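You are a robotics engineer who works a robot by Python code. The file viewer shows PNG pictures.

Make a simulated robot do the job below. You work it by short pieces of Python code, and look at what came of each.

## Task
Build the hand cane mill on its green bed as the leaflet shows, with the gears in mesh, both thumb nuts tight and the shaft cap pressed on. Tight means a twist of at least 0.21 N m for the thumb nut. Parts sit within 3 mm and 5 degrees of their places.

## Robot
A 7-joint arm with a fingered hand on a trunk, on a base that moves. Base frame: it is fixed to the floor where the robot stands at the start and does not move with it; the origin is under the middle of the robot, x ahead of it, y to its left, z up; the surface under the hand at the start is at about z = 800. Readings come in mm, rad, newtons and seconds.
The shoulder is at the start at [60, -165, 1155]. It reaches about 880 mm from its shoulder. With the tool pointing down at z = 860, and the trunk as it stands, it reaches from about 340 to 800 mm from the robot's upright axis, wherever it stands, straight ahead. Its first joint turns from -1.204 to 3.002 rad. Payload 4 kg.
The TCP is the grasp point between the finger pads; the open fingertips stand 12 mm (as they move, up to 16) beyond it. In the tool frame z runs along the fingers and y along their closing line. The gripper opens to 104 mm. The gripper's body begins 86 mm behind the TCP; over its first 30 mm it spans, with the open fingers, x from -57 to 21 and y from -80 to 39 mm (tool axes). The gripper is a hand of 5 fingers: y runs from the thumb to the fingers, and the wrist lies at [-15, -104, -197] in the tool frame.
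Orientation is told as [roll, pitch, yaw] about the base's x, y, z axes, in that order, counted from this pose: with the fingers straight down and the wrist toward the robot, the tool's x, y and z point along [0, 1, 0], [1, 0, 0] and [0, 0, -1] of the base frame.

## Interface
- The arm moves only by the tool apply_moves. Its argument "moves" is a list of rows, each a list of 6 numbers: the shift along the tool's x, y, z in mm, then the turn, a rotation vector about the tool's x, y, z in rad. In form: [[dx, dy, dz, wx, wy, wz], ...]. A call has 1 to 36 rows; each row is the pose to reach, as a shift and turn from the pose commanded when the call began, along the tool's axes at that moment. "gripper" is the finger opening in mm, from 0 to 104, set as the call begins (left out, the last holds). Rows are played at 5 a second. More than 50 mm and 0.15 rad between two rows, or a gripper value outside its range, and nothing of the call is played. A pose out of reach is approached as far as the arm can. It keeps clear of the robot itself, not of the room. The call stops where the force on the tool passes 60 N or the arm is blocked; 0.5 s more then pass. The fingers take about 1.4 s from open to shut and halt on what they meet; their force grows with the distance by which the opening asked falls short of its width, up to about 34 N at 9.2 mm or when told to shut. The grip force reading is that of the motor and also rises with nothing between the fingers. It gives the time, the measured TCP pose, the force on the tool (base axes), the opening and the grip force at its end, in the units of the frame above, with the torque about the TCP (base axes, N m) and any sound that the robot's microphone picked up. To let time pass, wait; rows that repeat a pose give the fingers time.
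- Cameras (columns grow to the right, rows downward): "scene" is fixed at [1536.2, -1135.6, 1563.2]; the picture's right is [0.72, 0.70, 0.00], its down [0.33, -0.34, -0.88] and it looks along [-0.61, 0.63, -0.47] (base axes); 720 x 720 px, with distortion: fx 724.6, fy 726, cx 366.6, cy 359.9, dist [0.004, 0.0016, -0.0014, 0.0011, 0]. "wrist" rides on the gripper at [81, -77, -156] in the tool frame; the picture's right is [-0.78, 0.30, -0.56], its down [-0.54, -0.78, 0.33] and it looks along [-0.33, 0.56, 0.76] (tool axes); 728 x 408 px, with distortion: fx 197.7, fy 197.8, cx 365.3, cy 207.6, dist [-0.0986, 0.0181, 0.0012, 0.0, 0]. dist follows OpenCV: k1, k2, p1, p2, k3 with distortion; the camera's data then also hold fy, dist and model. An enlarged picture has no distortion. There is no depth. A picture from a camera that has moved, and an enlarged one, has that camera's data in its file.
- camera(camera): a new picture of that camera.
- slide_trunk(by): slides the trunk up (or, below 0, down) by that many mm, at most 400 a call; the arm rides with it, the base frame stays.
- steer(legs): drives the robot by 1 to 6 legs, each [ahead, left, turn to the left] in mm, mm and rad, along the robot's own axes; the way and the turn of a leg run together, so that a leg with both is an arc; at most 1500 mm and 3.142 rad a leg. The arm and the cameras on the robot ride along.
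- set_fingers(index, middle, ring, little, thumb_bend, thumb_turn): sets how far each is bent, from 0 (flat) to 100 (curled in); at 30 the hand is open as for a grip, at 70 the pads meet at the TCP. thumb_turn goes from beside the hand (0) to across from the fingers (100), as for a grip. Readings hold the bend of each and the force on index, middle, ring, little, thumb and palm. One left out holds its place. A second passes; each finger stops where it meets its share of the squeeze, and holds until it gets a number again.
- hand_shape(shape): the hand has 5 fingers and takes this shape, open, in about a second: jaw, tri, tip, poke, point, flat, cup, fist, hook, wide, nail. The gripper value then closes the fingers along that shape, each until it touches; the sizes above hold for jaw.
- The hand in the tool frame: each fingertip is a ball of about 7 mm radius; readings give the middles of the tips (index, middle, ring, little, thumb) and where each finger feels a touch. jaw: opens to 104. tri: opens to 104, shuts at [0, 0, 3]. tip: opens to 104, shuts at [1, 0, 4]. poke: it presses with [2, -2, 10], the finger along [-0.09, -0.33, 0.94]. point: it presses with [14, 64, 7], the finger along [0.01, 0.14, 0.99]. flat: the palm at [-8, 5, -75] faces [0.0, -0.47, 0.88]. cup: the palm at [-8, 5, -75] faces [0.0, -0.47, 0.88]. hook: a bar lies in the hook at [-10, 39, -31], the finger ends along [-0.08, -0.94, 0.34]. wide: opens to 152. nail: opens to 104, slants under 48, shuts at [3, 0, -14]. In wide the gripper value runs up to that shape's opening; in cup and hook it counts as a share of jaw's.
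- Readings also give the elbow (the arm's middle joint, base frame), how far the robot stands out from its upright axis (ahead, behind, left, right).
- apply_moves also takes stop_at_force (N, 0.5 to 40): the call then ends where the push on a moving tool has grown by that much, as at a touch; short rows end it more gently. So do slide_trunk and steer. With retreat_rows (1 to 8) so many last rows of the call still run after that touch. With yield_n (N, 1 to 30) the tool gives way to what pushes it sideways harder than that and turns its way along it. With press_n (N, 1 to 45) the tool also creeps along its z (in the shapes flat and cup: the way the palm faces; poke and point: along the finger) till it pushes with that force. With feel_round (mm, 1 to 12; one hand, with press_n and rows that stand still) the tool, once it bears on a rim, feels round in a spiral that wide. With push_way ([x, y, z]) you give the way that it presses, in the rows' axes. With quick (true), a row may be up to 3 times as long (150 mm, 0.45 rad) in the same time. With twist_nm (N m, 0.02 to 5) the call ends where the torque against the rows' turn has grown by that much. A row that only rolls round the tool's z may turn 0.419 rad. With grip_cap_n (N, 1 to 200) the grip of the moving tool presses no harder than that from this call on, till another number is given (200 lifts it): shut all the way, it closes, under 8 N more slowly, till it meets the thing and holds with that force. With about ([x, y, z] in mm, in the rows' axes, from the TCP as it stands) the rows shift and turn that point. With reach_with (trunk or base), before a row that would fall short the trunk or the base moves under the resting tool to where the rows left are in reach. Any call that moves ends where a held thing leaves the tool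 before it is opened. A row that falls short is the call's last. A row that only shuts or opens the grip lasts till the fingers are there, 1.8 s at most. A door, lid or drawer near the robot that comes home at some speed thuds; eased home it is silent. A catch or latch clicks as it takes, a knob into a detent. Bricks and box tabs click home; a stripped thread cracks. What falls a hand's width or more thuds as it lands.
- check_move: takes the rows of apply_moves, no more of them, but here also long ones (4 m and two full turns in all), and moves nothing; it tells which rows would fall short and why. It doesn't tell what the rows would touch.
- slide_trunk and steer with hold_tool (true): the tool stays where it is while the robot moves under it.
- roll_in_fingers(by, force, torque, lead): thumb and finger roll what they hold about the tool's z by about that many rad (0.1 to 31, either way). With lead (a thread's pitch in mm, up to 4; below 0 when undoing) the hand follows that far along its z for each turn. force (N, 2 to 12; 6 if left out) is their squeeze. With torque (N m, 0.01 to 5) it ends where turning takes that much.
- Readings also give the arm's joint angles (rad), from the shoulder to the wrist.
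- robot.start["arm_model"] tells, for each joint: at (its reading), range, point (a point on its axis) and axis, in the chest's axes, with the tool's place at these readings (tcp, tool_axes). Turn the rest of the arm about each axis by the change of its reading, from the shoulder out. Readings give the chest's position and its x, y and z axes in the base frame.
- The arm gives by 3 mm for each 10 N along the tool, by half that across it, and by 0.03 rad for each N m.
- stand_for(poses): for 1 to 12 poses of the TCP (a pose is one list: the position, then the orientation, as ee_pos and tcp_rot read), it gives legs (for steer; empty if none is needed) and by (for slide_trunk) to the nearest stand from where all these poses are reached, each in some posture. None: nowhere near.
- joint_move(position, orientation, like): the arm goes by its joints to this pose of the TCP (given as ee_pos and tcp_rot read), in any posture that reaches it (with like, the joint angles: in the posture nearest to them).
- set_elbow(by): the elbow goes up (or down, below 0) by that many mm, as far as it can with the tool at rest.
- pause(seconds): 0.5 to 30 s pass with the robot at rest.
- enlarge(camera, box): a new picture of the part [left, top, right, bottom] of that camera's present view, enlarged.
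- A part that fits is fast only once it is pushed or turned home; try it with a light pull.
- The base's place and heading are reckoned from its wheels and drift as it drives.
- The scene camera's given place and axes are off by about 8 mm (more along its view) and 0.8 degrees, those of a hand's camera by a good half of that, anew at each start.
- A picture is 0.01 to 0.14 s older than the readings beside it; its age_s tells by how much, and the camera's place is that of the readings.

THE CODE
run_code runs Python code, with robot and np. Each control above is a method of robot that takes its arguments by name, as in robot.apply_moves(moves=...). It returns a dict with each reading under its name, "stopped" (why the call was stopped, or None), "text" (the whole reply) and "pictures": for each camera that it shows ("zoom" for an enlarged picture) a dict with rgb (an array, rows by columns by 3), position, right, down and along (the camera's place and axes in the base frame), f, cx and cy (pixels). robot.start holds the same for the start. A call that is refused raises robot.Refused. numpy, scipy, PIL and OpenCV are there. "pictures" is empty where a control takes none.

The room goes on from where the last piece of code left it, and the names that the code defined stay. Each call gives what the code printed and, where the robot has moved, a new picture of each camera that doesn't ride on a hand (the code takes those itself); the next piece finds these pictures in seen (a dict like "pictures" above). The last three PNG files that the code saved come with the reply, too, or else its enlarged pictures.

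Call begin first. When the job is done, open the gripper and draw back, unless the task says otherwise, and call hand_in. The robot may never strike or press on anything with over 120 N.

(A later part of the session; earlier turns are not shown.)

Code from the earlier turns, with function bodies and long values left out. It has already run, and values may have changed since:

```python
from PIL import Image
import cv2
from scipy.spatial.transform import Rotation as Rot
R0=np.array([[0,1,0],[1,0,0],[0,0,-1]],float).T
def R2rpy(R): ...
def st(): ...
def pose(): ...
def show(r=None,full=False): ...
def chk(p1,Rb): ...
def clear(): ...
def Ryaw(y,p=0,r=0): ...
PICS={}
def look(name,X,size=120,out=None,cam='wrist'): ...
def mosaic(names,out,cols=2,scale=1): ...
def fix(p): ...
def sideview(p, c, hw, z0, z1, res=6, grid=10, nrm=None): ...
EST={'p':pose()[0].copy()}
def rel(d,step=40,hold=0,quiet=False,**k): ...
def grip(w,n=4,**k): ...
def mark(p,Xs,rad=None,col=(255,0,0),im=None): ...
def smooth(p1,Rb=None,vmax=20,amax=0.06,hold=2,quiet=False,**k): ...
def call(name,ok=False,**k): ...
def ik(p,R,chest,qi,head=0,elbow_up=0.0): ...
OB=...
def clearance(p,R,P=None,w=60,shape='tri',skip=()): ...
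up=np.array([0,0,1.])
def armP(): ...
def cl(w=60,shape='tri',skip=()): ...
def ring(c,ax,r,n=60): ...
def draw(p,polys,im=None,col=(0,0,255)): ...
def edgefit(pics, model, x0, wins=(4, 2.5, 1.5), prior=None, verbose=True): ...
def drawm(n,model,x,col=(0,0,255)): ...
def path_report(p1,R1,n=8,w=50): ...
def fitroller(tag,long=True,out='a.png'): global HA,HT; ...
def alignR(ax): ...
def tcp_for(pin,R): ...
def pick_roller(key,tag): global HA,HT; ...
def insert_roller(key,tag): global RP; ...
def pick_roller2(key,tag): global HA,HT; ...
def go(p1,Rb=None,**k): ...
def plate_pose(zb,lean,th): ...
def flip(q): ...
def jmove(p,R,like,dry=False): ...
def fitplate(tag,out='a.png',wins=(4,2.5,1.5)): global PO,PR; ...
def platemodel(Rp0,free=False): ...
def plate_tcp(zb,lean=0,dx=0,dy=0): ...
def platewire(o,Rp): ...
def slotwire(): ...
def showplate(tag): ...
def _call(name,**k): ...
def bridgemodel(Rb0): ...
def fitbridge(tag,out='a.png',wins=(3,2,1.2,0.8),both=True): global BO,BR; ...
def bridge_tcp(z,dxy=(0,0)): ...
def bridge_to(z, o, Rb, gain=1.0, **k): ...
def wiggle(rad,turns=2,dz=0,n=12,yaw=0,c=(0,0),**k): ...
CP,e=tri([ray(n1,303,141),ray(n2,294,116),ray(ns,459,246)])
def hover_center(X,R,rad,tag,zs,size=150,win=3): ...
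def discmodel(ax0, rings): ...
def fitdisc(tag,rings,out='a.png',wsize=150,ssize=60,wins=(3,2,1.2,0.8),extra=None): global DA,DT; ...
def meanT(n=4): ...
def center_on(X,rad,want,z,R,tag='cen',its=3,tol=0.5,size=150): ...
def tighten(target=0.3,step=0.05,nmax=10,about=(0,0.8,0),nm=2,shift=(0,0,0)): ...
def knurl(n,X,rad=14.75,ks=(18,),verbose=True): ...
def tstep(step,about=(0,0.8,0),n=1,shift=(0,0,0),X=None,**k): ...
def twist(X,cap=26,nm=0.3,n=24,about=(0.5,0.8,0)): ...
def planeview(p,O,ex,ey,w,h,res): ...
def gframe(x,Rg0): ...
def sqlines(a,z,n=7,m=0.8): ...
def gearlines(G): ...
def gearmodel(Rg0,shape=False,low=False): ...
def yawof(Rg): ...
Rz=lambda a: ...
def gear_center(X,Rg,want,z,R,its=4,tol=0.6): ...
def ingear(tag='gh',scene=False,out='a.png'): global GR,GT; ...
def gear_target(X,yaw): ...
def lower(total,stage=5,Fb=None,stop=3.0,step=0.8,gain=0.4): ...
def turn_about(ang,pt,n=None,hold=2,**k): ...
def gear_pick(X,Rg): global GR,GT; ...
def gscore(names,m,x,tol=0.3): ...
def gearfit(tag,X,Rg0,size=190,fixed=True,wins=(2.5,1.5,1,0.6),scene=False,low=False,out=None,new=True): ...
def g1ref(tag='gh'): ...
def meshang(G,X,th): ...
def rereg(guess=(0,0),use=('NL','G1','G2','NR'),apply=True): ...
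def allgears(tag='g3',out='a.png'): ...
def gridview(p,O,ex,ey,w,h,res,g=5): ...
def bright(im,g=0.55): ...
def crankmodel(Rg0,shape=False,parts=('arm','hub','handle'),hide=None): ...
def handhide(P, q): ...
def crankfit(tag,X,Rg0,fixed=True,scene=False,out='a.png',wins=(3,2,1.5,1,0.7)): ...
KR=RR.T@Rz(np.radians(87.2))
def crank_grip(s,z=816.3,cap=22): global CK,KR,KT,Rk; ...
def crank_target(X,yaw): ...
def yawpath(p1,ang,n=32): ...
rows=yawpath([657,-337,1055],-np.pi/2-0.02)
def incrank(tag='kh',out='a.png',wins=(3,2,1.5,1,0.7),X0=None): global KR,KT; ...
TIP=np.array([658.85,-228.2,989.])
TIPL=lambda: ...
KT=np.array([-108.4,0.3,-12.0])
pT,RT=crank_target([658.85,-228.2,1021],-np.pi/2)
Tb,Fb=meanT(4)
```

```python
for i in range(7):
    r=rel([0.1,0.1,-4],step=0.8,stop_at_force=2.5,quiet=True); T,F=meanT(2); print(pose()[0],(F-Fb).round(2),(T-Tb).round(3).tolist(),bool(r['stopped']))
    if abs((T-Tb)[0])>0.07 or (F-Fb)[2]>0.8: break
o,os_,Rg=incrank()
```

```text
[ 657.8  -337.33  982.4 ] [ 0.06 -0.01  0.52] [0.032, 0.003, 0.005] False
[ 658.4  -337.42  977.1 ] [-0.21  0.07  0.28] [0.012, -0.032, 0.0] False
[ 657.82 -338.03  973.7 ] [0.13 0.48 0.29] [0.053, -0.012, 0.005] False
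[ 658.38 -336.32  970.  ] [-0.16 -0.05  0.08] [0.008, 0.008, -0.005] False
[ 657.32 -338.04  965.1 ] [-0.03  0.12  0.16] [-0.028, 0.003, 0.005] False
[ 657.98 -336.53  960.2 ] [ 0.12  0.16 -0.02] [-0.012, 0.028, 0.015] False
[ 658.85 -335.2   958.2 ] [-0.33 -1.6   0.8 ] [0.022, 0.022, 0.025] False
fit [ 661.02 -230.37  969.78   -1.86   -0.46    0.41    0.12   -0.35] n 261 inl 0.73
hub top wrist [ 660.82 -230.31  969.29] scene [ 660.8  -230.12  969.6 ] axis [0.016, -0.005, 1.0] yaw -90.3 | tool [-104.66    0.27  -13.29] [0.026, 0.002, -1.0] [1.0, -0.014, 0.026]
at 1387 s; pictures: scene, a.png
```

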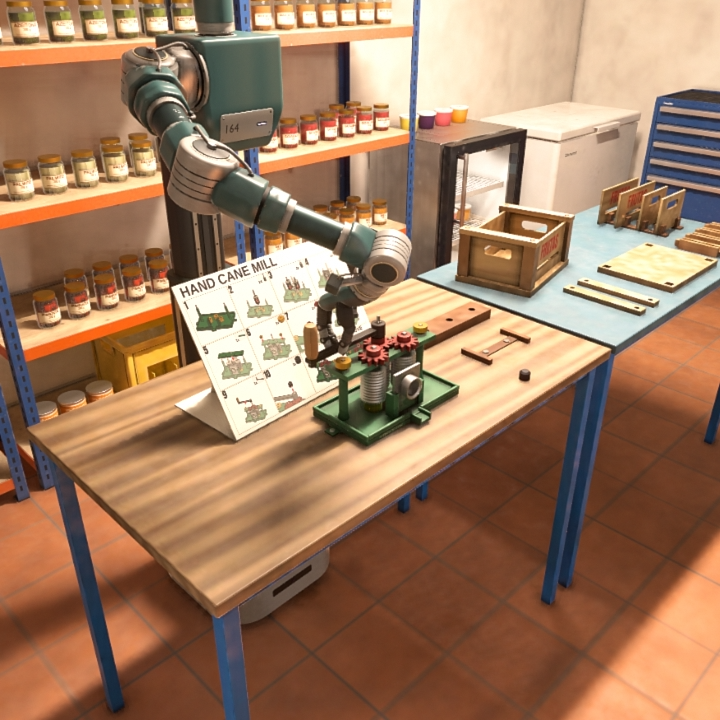

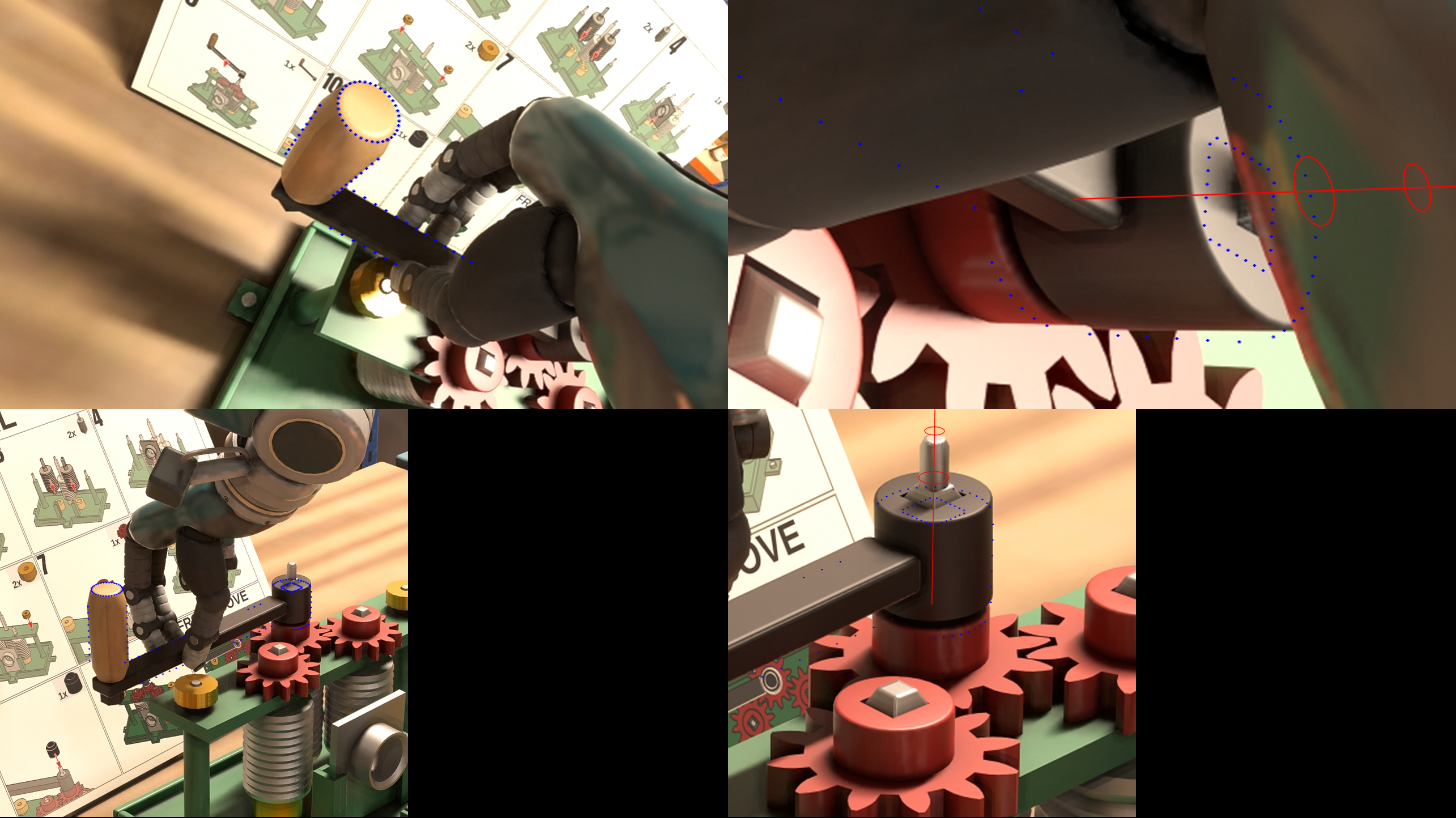

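```python
KR=Rot.from_rotvec([0,0,0]).as_matrix()@pose()[1].T@(Rot.from_rotvec([0.035,0,0]).as_matrix()@Rz(-np.pi/2))
o,os_,Rg=incrank(X0=np.array([659.3,-229.8,972.5]))
p=look('gap',[659,-228,950],30,cam='scene'); Image.fromarray(bright(sideview(p,[658.9,-228.3,0],22,925,980,res=14,grid=5))).save('b.png')
```

```text
fit [ 659.35 -229.53  971.99    0.67   -0.82    0.39    0.6    -1.66] n 292 inl 0.92
hub top wrist [ 658.84 -229.4   971.11] scene [ 658.79 -228.48  972.61] axis [-0.007, -0.027, 1.0] yaw -89.8 | tool [-105.48    2.29  -15.09] [0.048, 0.024, -0.999] [0.999, -0.024, 0.047]
at 1387 s; pictures: a.png, b.png
```

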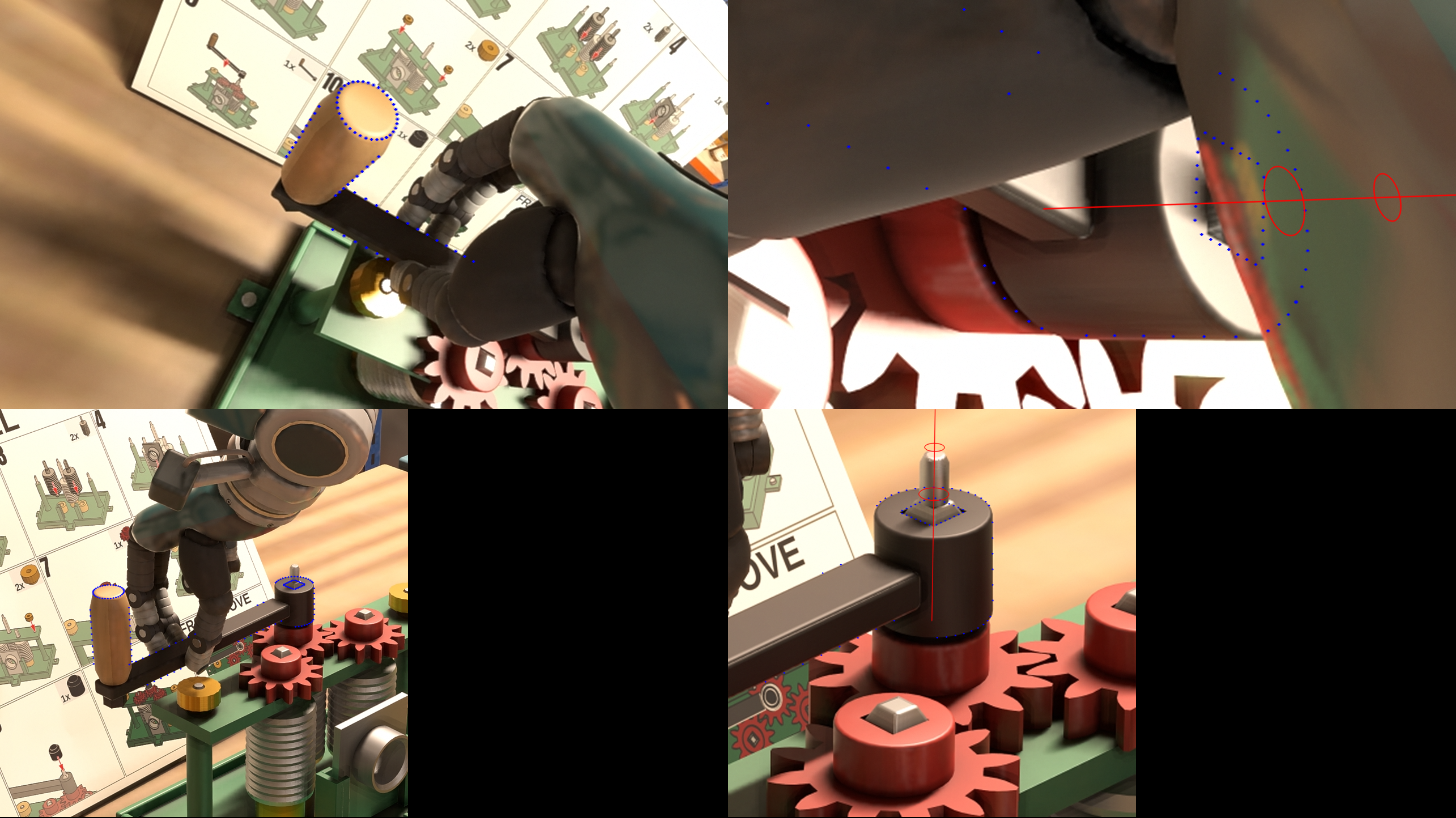

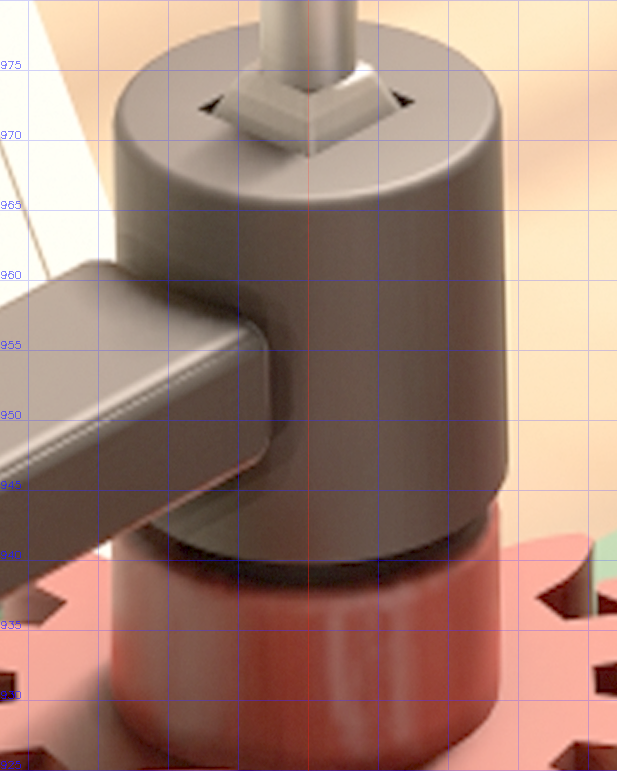

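```python
def tilt(wv,d=(0,0,0),n=4,hold=2,about=None,**k):
    pp,RR=pose(); w=RR.T@np.array(wv,float); dd=RR.T@np.array(d,float)
    rows=[list(np.r_[dd,w]*(i+1)/n) for i in range(n)]
    if about is not None: k['about']=list(about)
    r=call('apply_moves',moves=rows+[rows[-1]]*hold,**k); show(); return r
tilt([-0.035,0,0],[0,-1.0,-0.3],n=6,stop_at_force=4)
T,F=meanT(3); print((F-Fb).round(2),(T-Tb).round(3).tolist())
def gapview(out='b.png'):
    p=look('gap',[659,-228,950],30,cam='scene'); Image.fromarray(bright(sideview(p,[658.9,-228.3,0],22,925,980,res=14,grid=5))).save(out)
KR=pose()[1].T@(Rot.from_rotvec([0.01,0,0]).as_matrix()@Rz(-np.pi/2))
o,os_,Rg=incrank(X0=np.array([659.,-229.3,970.5])); gapview()
```

```text
t 1389.3 pos [ 657.89 -336.73  957.  ] rpy [0.055, -0.015, 3.123] F [0.5, 2.0, -3.2] T [0.01, 0.01, -0.04] w 8.8 gf 21.9 ff [11.4, 9.0, 0.0, 0.0, 20.6, 0.1] stopped None
[0.07 1.65 0.35] [-0.001, 0.006, -0.042]
fit [ 658.73 -230.49  966.74    2.84    2.81    0.49    0.81   -2.13] n 295 inl 0.89
hub top wrist [ 657.79 -230.93  969.75] scene [ 657.75 -229.71  971.68] axis [-0.028, -0.038, 0.999] yaw -89.7 | tool [-105.32    2.15  -18.54] [0.093, 0.043, -0.995] [0.995, -0.024, 0.092]
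at 1391 s; pictures: scene, a.png, b.png
```

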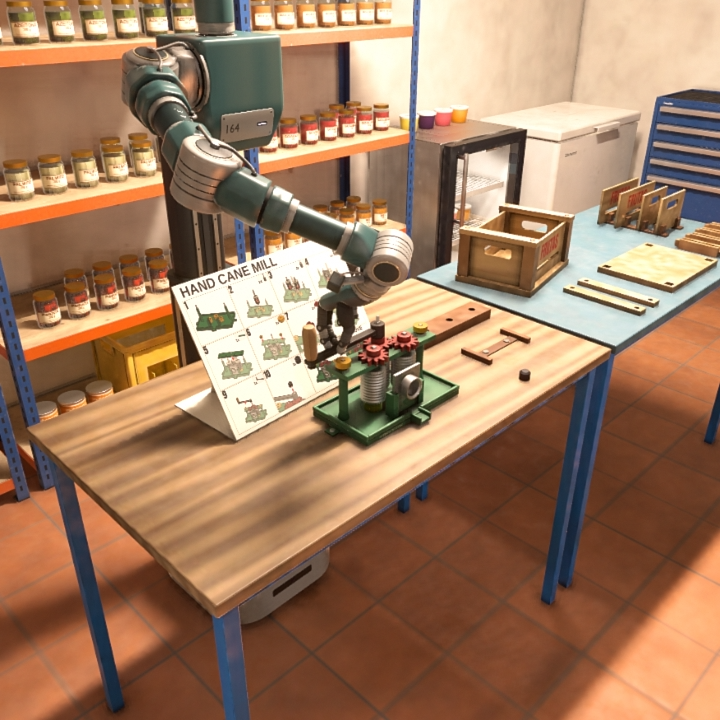

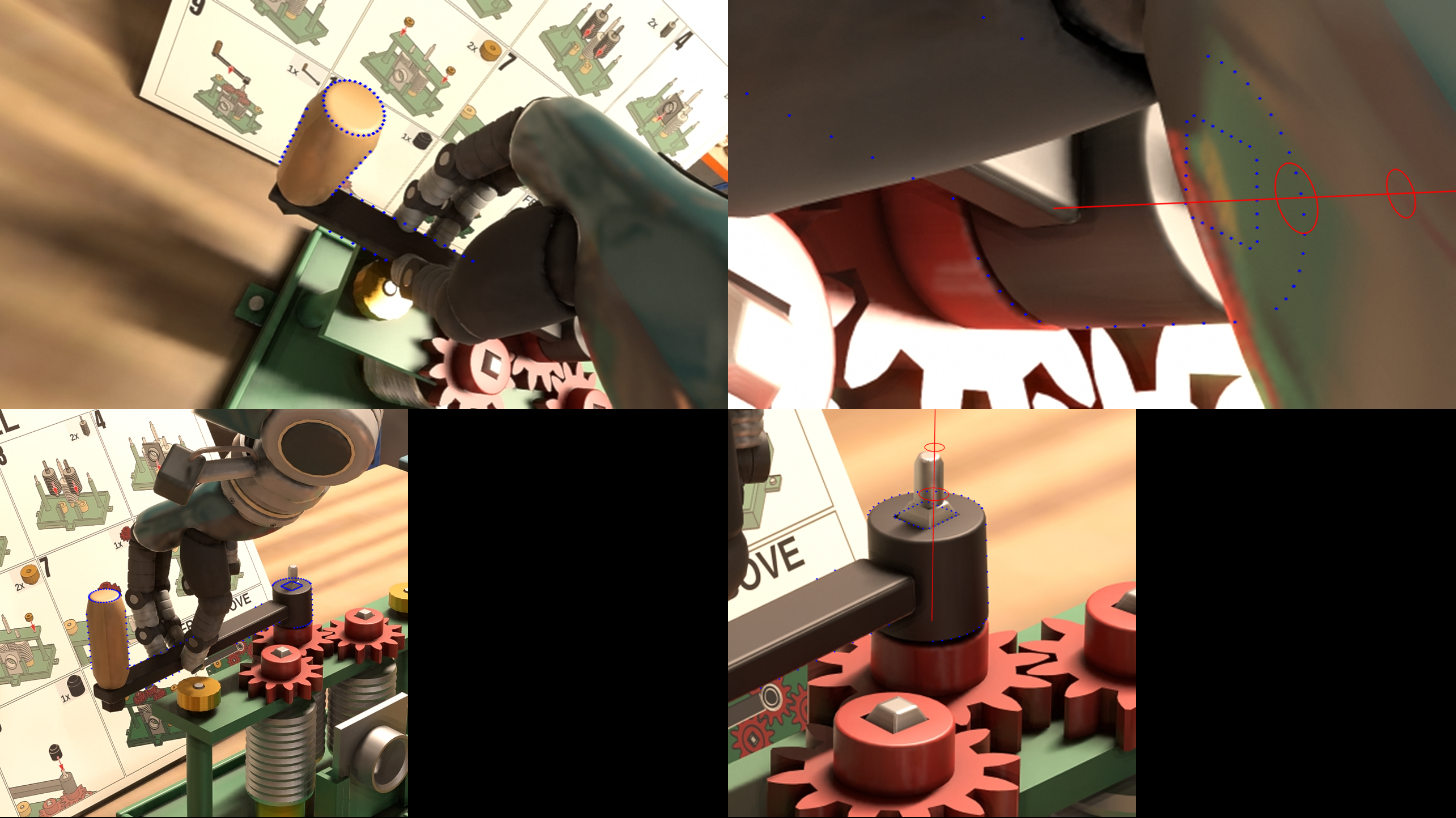

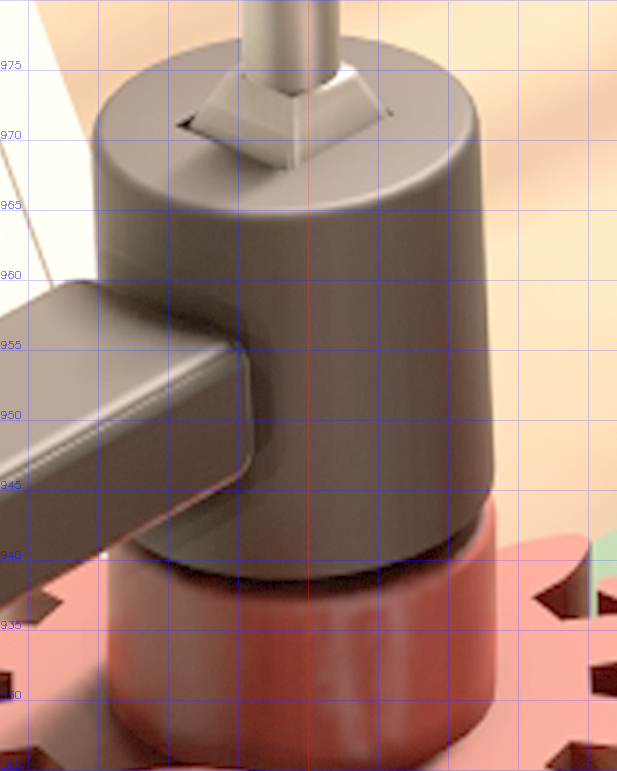

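```python
tilt([0.02,0,0],[0.3,0.6,2.2],n=5,stop_at_force=4)
T,F=meanT(2); print(F.round(2),T.round(3).tolist()); gapview('c.png')
for i in range(5):
    r=rel([0,0,-1.2],step=0.6,hold=1,stop_at_force=4,quiet=True); T,F=meanT(2); print(pose()[0],F.round(2),T.round(3).tolist(),st()['width'])
    if F[2]>-1.2: break
gapview('b.png')
look('a',[659,-300,960],140,cam='scene',out='a.png');
```

```text
t 1392.4 pos [ 659.28 -336.49  959.7 ] rpy [0.035, -0.014, 3.125] F [-0.3, 0.6, -3.5] T [-0.04, -0.01, 0.0] w 5.9 gf 21.9 ff [10.6, 9.2, 0.0, 0.0, 19.8, 0.0] stopped None
[ 0.15  1.28 -3.24] [-0.035, 0.005, -0.02]
[ 658.41 -337.82  957.  ] [-0.28 -0.28 -2.22] [-0.02, 0.015, 0.055] 6.4
[ 660.29 -336.67  958.6 ] [-0.53  0.29 -1.9 ] [-0.015, 0.005, -0.02] 6.7
[ 658.62 -337.91  956.4 ] [-0.11 -1.7   0.9 ] [-0.015, -0.03, -0.005] 6.7
at 1399 s; pictures: scene, c.png, b.png, a.png
```

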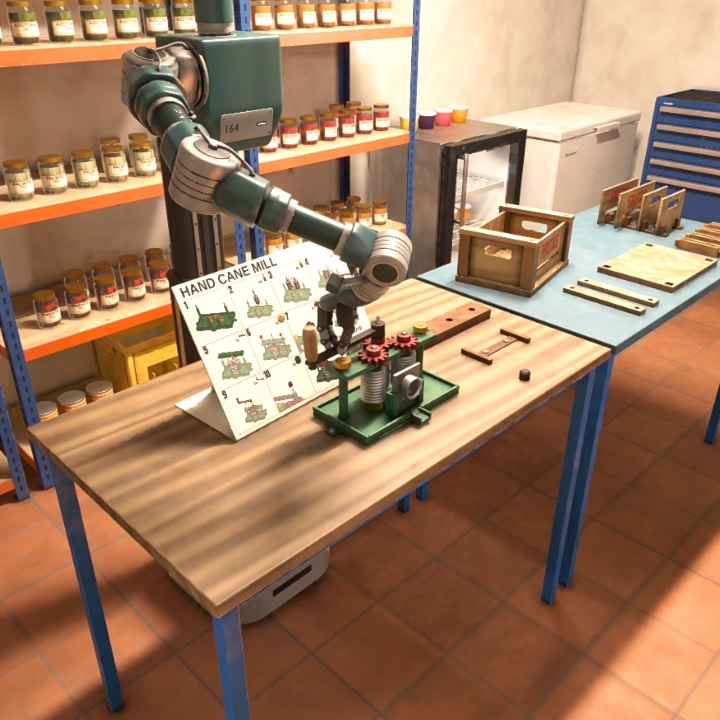

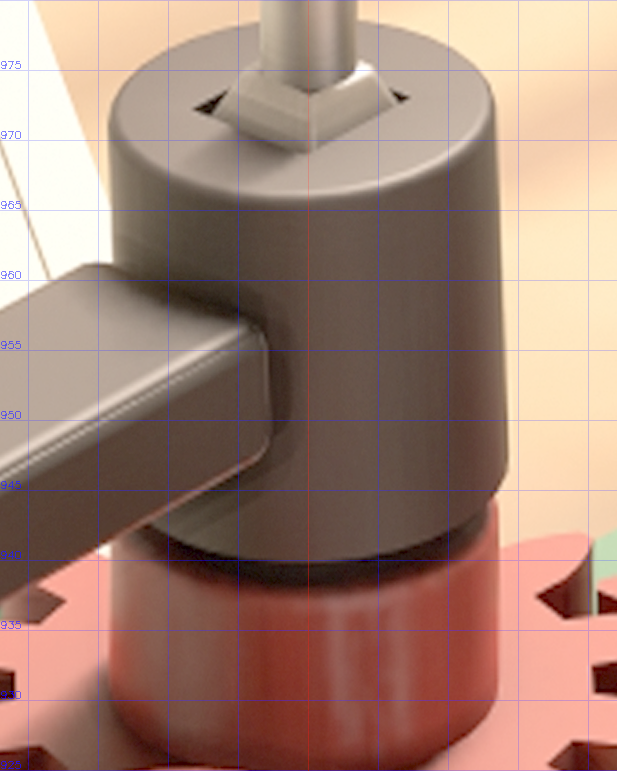

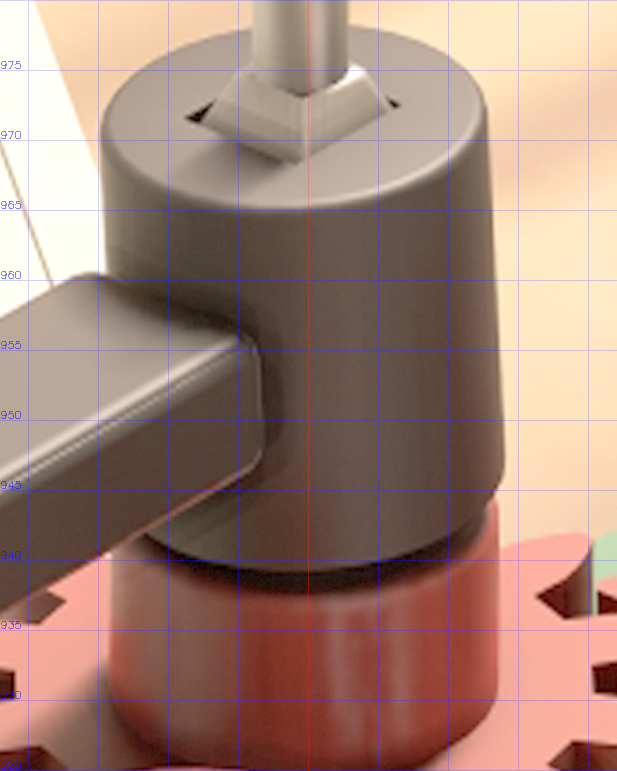

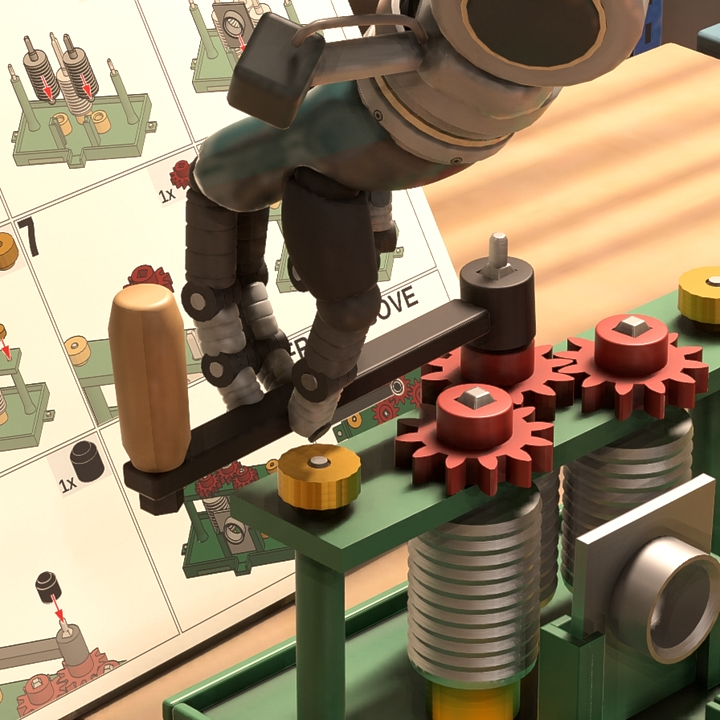

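```python
grip(42,6,grip_cap_n=200); EST['p']=pose()[0].copy()
r=rel([0,0,30],step=5,stop_at_force=3); assert not r['stopped']
r=rel([10,10,70],step=10,stop_at_force=3); assert not r['stopped']
rows=yawpath([720,-350,1085],np.pi/2,n=16); r=call('apply_moves',moves=rows+[rows[-1]]*1)
rows=yawpath([740,-390,1085],np.pi/2+0.02,n=16); r=call('apply_moves',moves=rows+[rows[-1]]*2); show(); print(clear())
def crankstate(tag='cs',X=np.array([658.8,-228.8,971.]),Rg0=None,wrist=True,parts=('arm','hub','handle')):
    Rg0=Rot.from_rotvec([0.04,0,0]).as_matrix()@Rz(-np.pi/2) if Rg0 is None else Rg0
    look(tag+'s',X+Rg0@np.array([85,0,10]),150,cam='scene'); look(tag+'h',X-[0,0,10],50,cam='scene'); names=[tag+'s',tag+'h']
    if wrist: look(tag,X+Rg0@np.array([85,0,10]),330); names.append(tag)
    m=crankmodel(Rg0,hide=handhide,parts=parts); x=edgefit(names,m,np.r_[X,0,0,0],wins=(4,3,2,1.2,0.8),prior=[1,1,2,3,3,5])
    Rg=gframe(x,Rg0); mosaic([drawm(n,m,x) for n in names],'a.png')
    print('hub top',x[:3],'axis',Rg[:,2].round(3).tolist(),'tilt deg',round(np.degrees(np.arccos(Rg[2,2])),2),'yaw',round(np.degrees(yawof(Rg)),1)); return x[:3],Rg
CK,Rk=crankstate(); gapview()
```

```text
t 1402.4 pos [ 659.95 -335.28  956.8 ] rpy [0.035, -0.014, 3.125] F [-0.5, 0.3, 0.3] T [0.03, -0.01, 0.02] w 42.0 gf 0.0 ff [0.0, 0.0, 0.1, 0.0, 0.0, 0.1] stopped None
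  tips [[9.2, 27.9, 4.5], [-8.9, 28.0, 4.3], [-25.0, -7.2, -54.8], [-36.2, -8.2, -62.0], [-0.1, -29.5, 3.1]]
t 1404.0 pos [ 659.29 -336.99  985.1 ] rpy [0.032, -0.016, 3.122] F [0.1, -0.2, 0.1] T [0.0, 0.0, 0.0] w 42.0 gf 0.0 ff [0.1, 0.0, 0.0, 0.0, 0.0, 0.1] stopped None
t 1407.2 pos [ 668.11 -325.47 1055.2 ] rpy [0.032, -0.016, 3.122] F [-0.3, -0.2, -0.1] T [-0.03, -0.01, 0.03] w 42.0 gf 0.0 ff [0.0, 0.1, 0.0, 0.1, 0.0, 0.0] stopped None
Traceback (most recent call last):
  File "code204", line 4, in <module>
    rows=yawpath([720,-350,1085],np.pi/2,n=16); r=call('apply_moves',moves=rows+[rows[-1]]*1)
                                                  ~~~~^^^^^^^^^^^^^^^^^^^^^^^^^^^^^^^^^^^^^^^
  File "code28", line 5, in call
    r=_call(name,**k)
  File "code83", line 4, in _call
    r=getattr(robot,name)(**k)
Refused: row 8 steps farther than a row can; nothing moved
at 1407 s; pictures: scene
```

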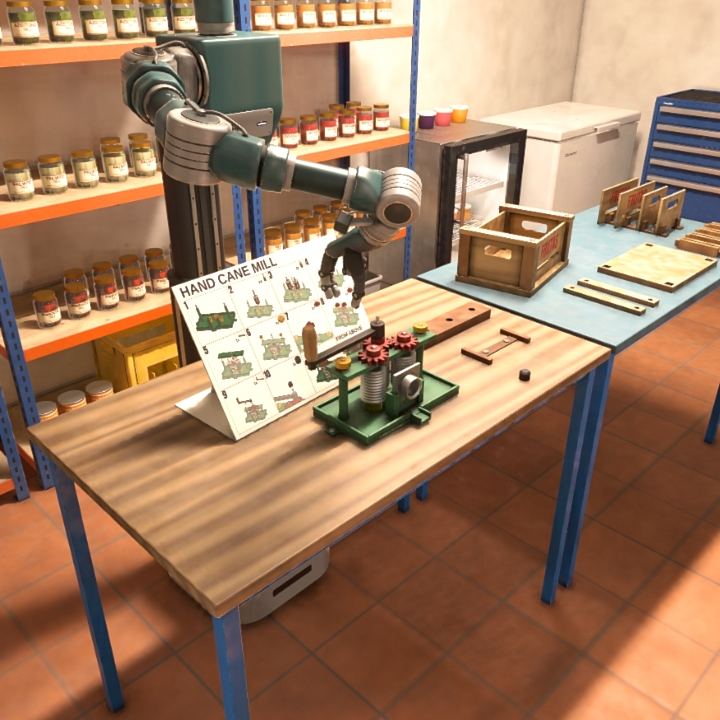

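```python
rows=yawpath([720,-350,1085],np.pi/2,n=22); r=call('apply_moves',moves=rows+[rows[-1]]*1)
rows=yawpath([740,-390,1085],np.pi/2+0.02,n=22); r=call('apply_moves',moves=rows+[rows[-1]]*2); show(); print(clear())
go([740,-390,1085],R0,quiet=True)
def crankstate(tag='cs',X=np.array([658.8,-228.8,971.]),Rg0=None,wrist=True,parts=('arm','hub','handle')):
    Rg0=Rot.from_rotvec([0.04,0,0]).as_matrix()@Rz(-np.pi/2) if Rg0 is None else Rg0
    look(tag+'s',X+Rg0@np.array([85,0,10]),150,cam='scene'); look(tag+'h',X-[0,0,10],50,cam='scene'); names=[tag+'s',tag+'h']
    if wrist: look(tag,X+Rg0@np.array([85,0,10]),330); names.append(tag)
    m=crankmodel(Rg0,hide=handhide,parts=parts); x=edgefit(names,m,np.r_[X,0,0,0],wins=(4,3,2,1.2,0.8),prior=[1,1,2,3,3,5])
    Rg=gframe(x,Rg0); mosaic([drawm(n,m,x) for n in names],'a.png')
    print('hub top',x[:3],'axis',Rg[:,2].round(3).tolist(),'tilt deg',round(np.degrees(np.arccos(Rg[2,2])),2),'yaw',round(np.degrees(yawof(Rg)),1)); return x[:3],Rg
CK,Rk=crankstate(); gapview()
```

```text
t 1416.8 pos [ 740.38 -391.17 1085.6 ] rpy [0.023, -0.027, 0.0] F [0.0, 0.3, -0.9] T [0.0, 0.01, -0.05] w 42.0 gf 0.1 ff [0.1, 0.1, 0.0, 0.1, 0.0, 0.0] stopped None
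{'elbow': [461.0, -645.0, 1420.0], 'wrist': [631.0, -411.0, 1279.0], 'fore': 304, 'upper': 349, 'q': [1.796, 0.853, -2.157, 1.909, -2.314, 0.883, -1.684], 'chestz': np.float64(1376.8999999999996)}
fit [ 658.22 -230.44  972.49    2.84    1.      0.97] n 406 inl 0.88
hub top [ 658.22 -230.44  972.49] axis [-0.028, -0.05, 0.998] tilt deg 3.29 yaw -89.4
at 1418 s; pictures: scene, a.png, b.png
```

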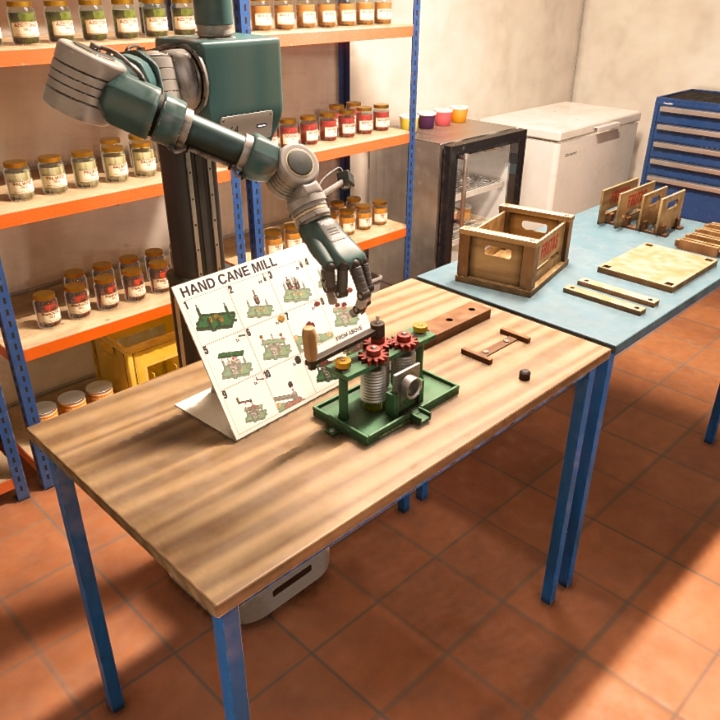

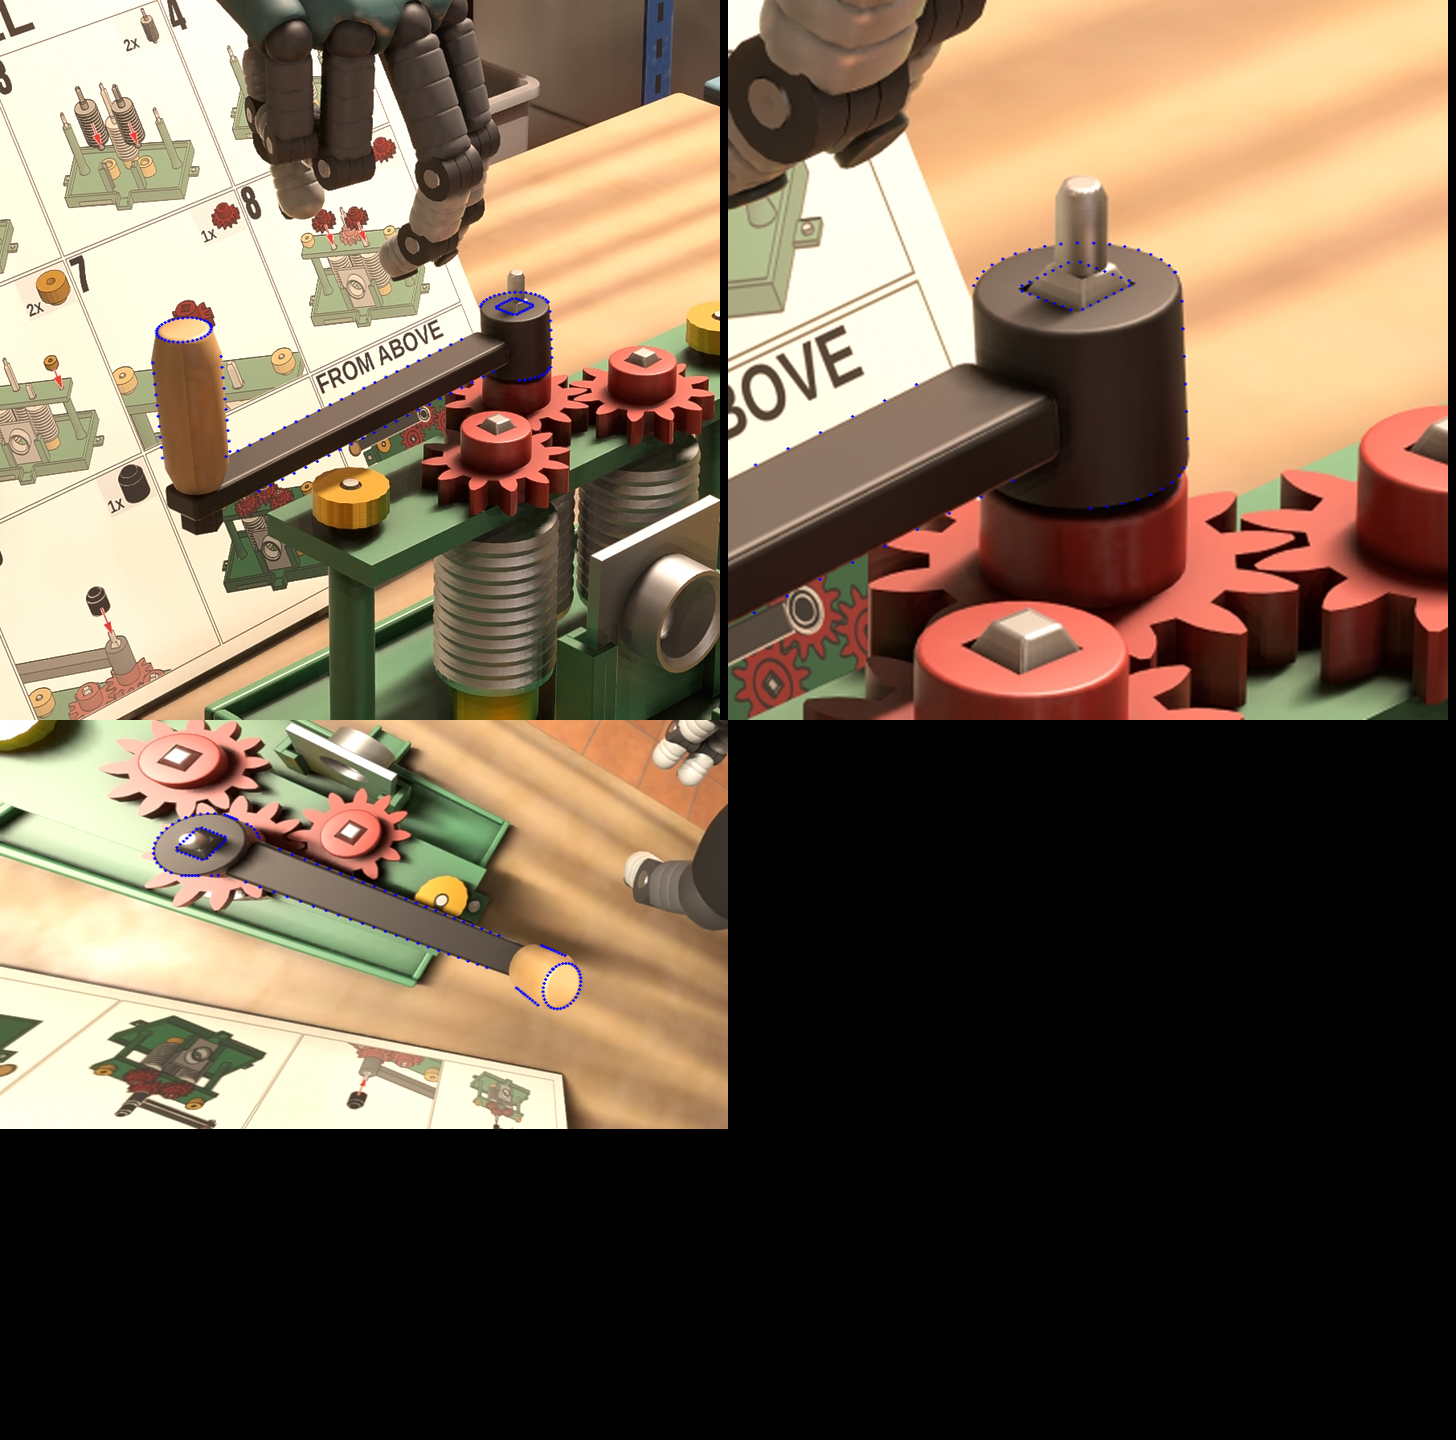

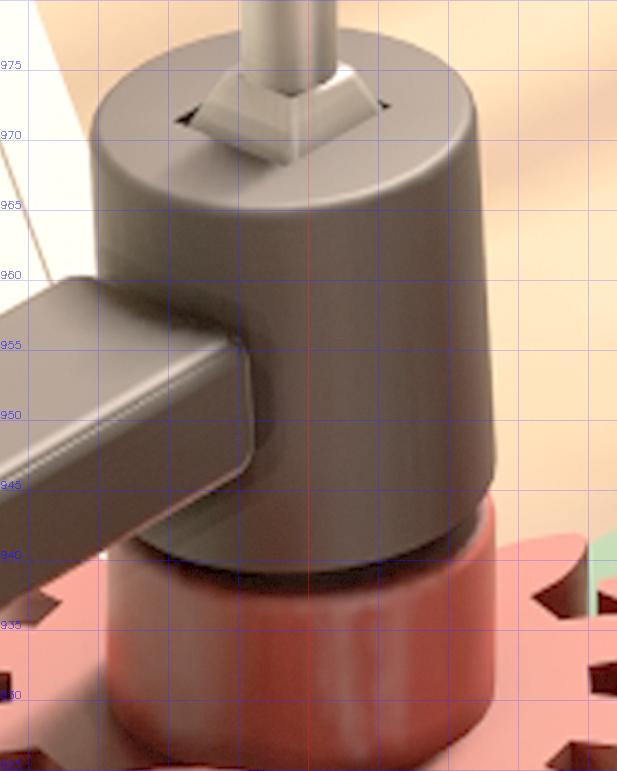

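```python
th_=np.linspace(0,2*np.pi,24)
OB['crank']=np.vstack([np.c_[659+14*np.cos(th_),-229+14*np.sin(th_),np.full(24,z)] for z in (950,971)]+[np.array([[659+dx,y,960] for dx in (-9,0,9) for y in np.arange(-405,-240,4.)])]+[np.c_[659+13*np.cos(th_),-401+13*np.sin(th_),np.full(24,z)] for z in np.arange(960,1021,6)])
OB.pop('gearB',None)
for b in ((150,-60,1290),(170,-30,1290),(130,-20,1270)):
    for P,yw in (([818.4,58.3,816],0.3),([818.4,58.3,816],0),([659,-228,990],0),([659,-228,990],-0.4)):
        q,e,PP=ik(np.array(P,float),Ryaw(yw),b,[1.6,0.5,-1.9,1.6,-2.2,1.0,-1.6],0.0); print(b,P,yw,q.round(2).tolist(),round(e,1),PP[3].round(),clearance(np.array(P,float),Ryaw(yw),PP,40,'tri',skip=('table','rear','bridge','L','R','plate')))
```

```text
(150, -60, 1290) [818.4, 58.3, 816] 0.3 [1.22, -0.06, -1.98, 0.72, -2.13, 0.58, -2.16] 0.0 [ 522. -183. 1168.] {'leaf': (84, 'upper'), 'postL': (94, 'fore'), 'bed': (125, 'hand')}
(150, -60, 1290) [818.4, 58.3, 816] 0 [1.21, -0.14, -1.98, 0.67, -2.25, 0.76, -1.81] 0.0 [ 517. -159. 1165.] {'leaf': (80, 'upper'), 'postL': (113, 'fore'), 'bed': (116, 'hand')}
(150, -60, 1290) [659, -228, 990] 0 [1.66, 1.01, -2.03, 2.1, -2.41, 1.02, -1.72] 0.0 [ 403. -502. 1300.] {'crank': (12, 'hand'), 'postR': (95, 'hand'), 'postL': (97, 'hand')}
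(150, -60, 1290) [659, -228, 990] -0.4 [1.64, 0.89, -2.0, 2.09, -2.39, 1.32, -1.32] 0.0 [ 435. -476. 1299.] {'crank': (12, 'hand'), 'postR': (89, 'hand'), 'postL': (103, 'hand')}
(170, -30, 1290) [818.4, 58.3, 816] 0.3 [1.27, 0.06, -2.03, 0.96, -2.26, 0.6, -1.97] 0.0 [ 550. -197. 1183.] {'postL': (95, 'fore'), 'leaf': (102, 'upper'), 'bed': (125, 'hand')}
(170, -30, 1290) [818.4, 58.3, 816] 0 [1.25, 0.0, -2.01, 0.93, -2.35, 0.81, -1.66] 0.0 [ 547. -177. 1177.] {'leaf': (97, 'upper'), 'postL': (111, 'fore'), 'bed': (116, 'hand')}
(170, -30, 1290) [659, -228, 990] 0 [1.66, 1.13, -2.03, 2.16, -2.43, 0.99, -1.79] 0.0 [ 387. -494. 1296.] {'crank': (12, 'hand'), 'postR': (95, 'hand'), 'postL': (97, 'hand')}
(170, -30, 1290) [659, -228, 990] -0.4 [1.64, 1.01, -2.01, 2.16, -2.43, 1.31, -1.36] 0.0 [ 423. -471. 1296.] {'crank': (12, 'hand'), 'postR': (89, 'hand'), 'postL': (103, 'hand')}
(130, -20, 1270) [818.4, 58.3, 816] 0.3 [1.26, 0.03, -1.95, 0.78, -2.07, 0.57, -2.26] 0.0 [ 510. -175. 1162.] {'leaf': (70, 'upper'), 'postL': (94, 'fore'), 'bed': (125, 'hand')}
(130, -20, 1270) [818.4, 58.3, 816] 0 [1.26, -0.03, -1.97, 0.75, -2.22, 0.75, -1.86] 0.0 [ 508. -153. 1161.] {'leaf': (69, 'upper'), 'postL': (113, 'fore'), 'bed': (116, 'hand')}
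(130, -20, 1270) [659, -228, 990] 0 [1.71, 1.09, -2.01, 2.03, -2.29, 0.95, -1.9] 0.0 [ 359. -477. 1287.] {'crank': (12, 'hand'), 'postR': (95, 'hand'), 'postL': (97, 'hand')}
(130, -20, 1270) [659, -228, 990] -0.4 [1.69, 0.98, -1.99, 2.04, -2.33, 1.25, -1.47] 0.0 [ 390. -456. 1288.] {'crank': (12, 'hand'), 'postR': (89, 'hand'), 'postL': (103, 'hand')}
at 1418 s; pictures: none, as the robot has not moved
```

```python
r=call('steer',legs=[[-3,200,0]]); show(); print(r['chest position']); EST['p']=pose()[0].copy()
smooth([760,-270,1085],R0,vmax=15,quiet=True)
G3REF=np.array([688.9,-185.9,944.])
rereg((0,0),use=('NL','G2','NR'))
r=call('slide_trunk',by=-60,hold_tool=True); show(); EST['p']=pose()[0].copy()
Rp=Ryaw(0.1)
print(chk([818,58,816],Rp))
smooth([800,-20,1020],Rp,vmax=25,quiet=True)
smooth([818,58,900],Rp,vmax=15); print(cl(42,'tri'))
p=look('cp0',CP-[0,0,8],70); ps=look('cp0s',CP-[0,0,8],30,cam='scene'); mosaic([mark(p,[CP],7.55),bright(sideview(ps,CP,20,790,830,res=16,grid=5))],'b.png')
```

```text
t 1419.7 pos [ 732.18 -196.51 1085.4 ] rpy [0.011, 0.005, 0.003] F [-0.2, 0.0, -0.6] T [-0.03, 0.0, 0.03] w 42.0 gf 0.0 ff [0.0, 0.1, 0.1, 0.1, 0.1, 0.1] stopped None
[157.0827305375744, -53.26046955155921, 1375.3999999999996]
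NL [-0.21 -1.76  0.  ] 14.75 1.0
fit [ 688.22 -272.92  944.     -0.02    0.01    0.05] n 209 inl 0.99
  score 5.39
G2 [-0.78 -2.12  0.  ] -3.0 5.39
NR [ 0.   -2.02  0.  ] 14.69 0.72
reg theta -0.0 shift at centre [0.33 1.96] rms 0.2565331851836642
t 1423.6 pos [ 758.96 -267.81 1086.9 ] rpy [0.004, -0.003, 0.002] F [0.5, -0.3, -0.2] T [-0.02, 0.0, -0.02] w 42.0 gf 0.0 ff [0.0, 0.0, 0.0, 0.0, 0.0, 0.1] stopped None
every row is in reach
fingertips at the last pose, as now bent (base frame): [[848.0, 46.0, 809.0], [849.0, 29.0, 809.0], [815.0, 11.0, 868.0], [815.0, 0.0, 875.0], [792.0, 33.0, 810.0]]
t 1427.4 pos [ 801.08  -21.77 1016.4 ] rpy [-0.008, 0.0, 0.091] F [-0.5, -0.1, -0.8] T [-0.01, -0.01, -0.02] w 42.0 gf 0.0 ff [0.1, 0.0, 0.0, 0.1, 0.0, 0.0] stopped None
  err 4.15 0.0119 fore 301 elbow [544.0, -301.0, 1337.0] q [1.672, 0.34, -2.011, 1.475, -2.122, 0.935, -1.773] chest 1311.2999999999993
t 1430.9 pos [817.95  59.08 901.1 ] rpy [-0.001, 0.001, 0.1] F [-0.8, -0.7, 0.3] T [0.01, 0.01, 0.03] w 42.0 gf 0.1 ff [0.0, 0.0, 0.0, 0.0, 0.1, 0.0] stopped None
  err 1.54 0.0014 fore 238 elbow [551.0, -201.0, 1251.0] q [1.407, 0.044, -2.039, 1.042, -2.211, 0.808, -1.754] chest 1311.4999999999993
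{'table': (87, 'hand'), 'leaf': (153, 'upper'), 'bridge': (157, 'hand')}
at 1431 s; pictures: scene, a.png, b.png
```

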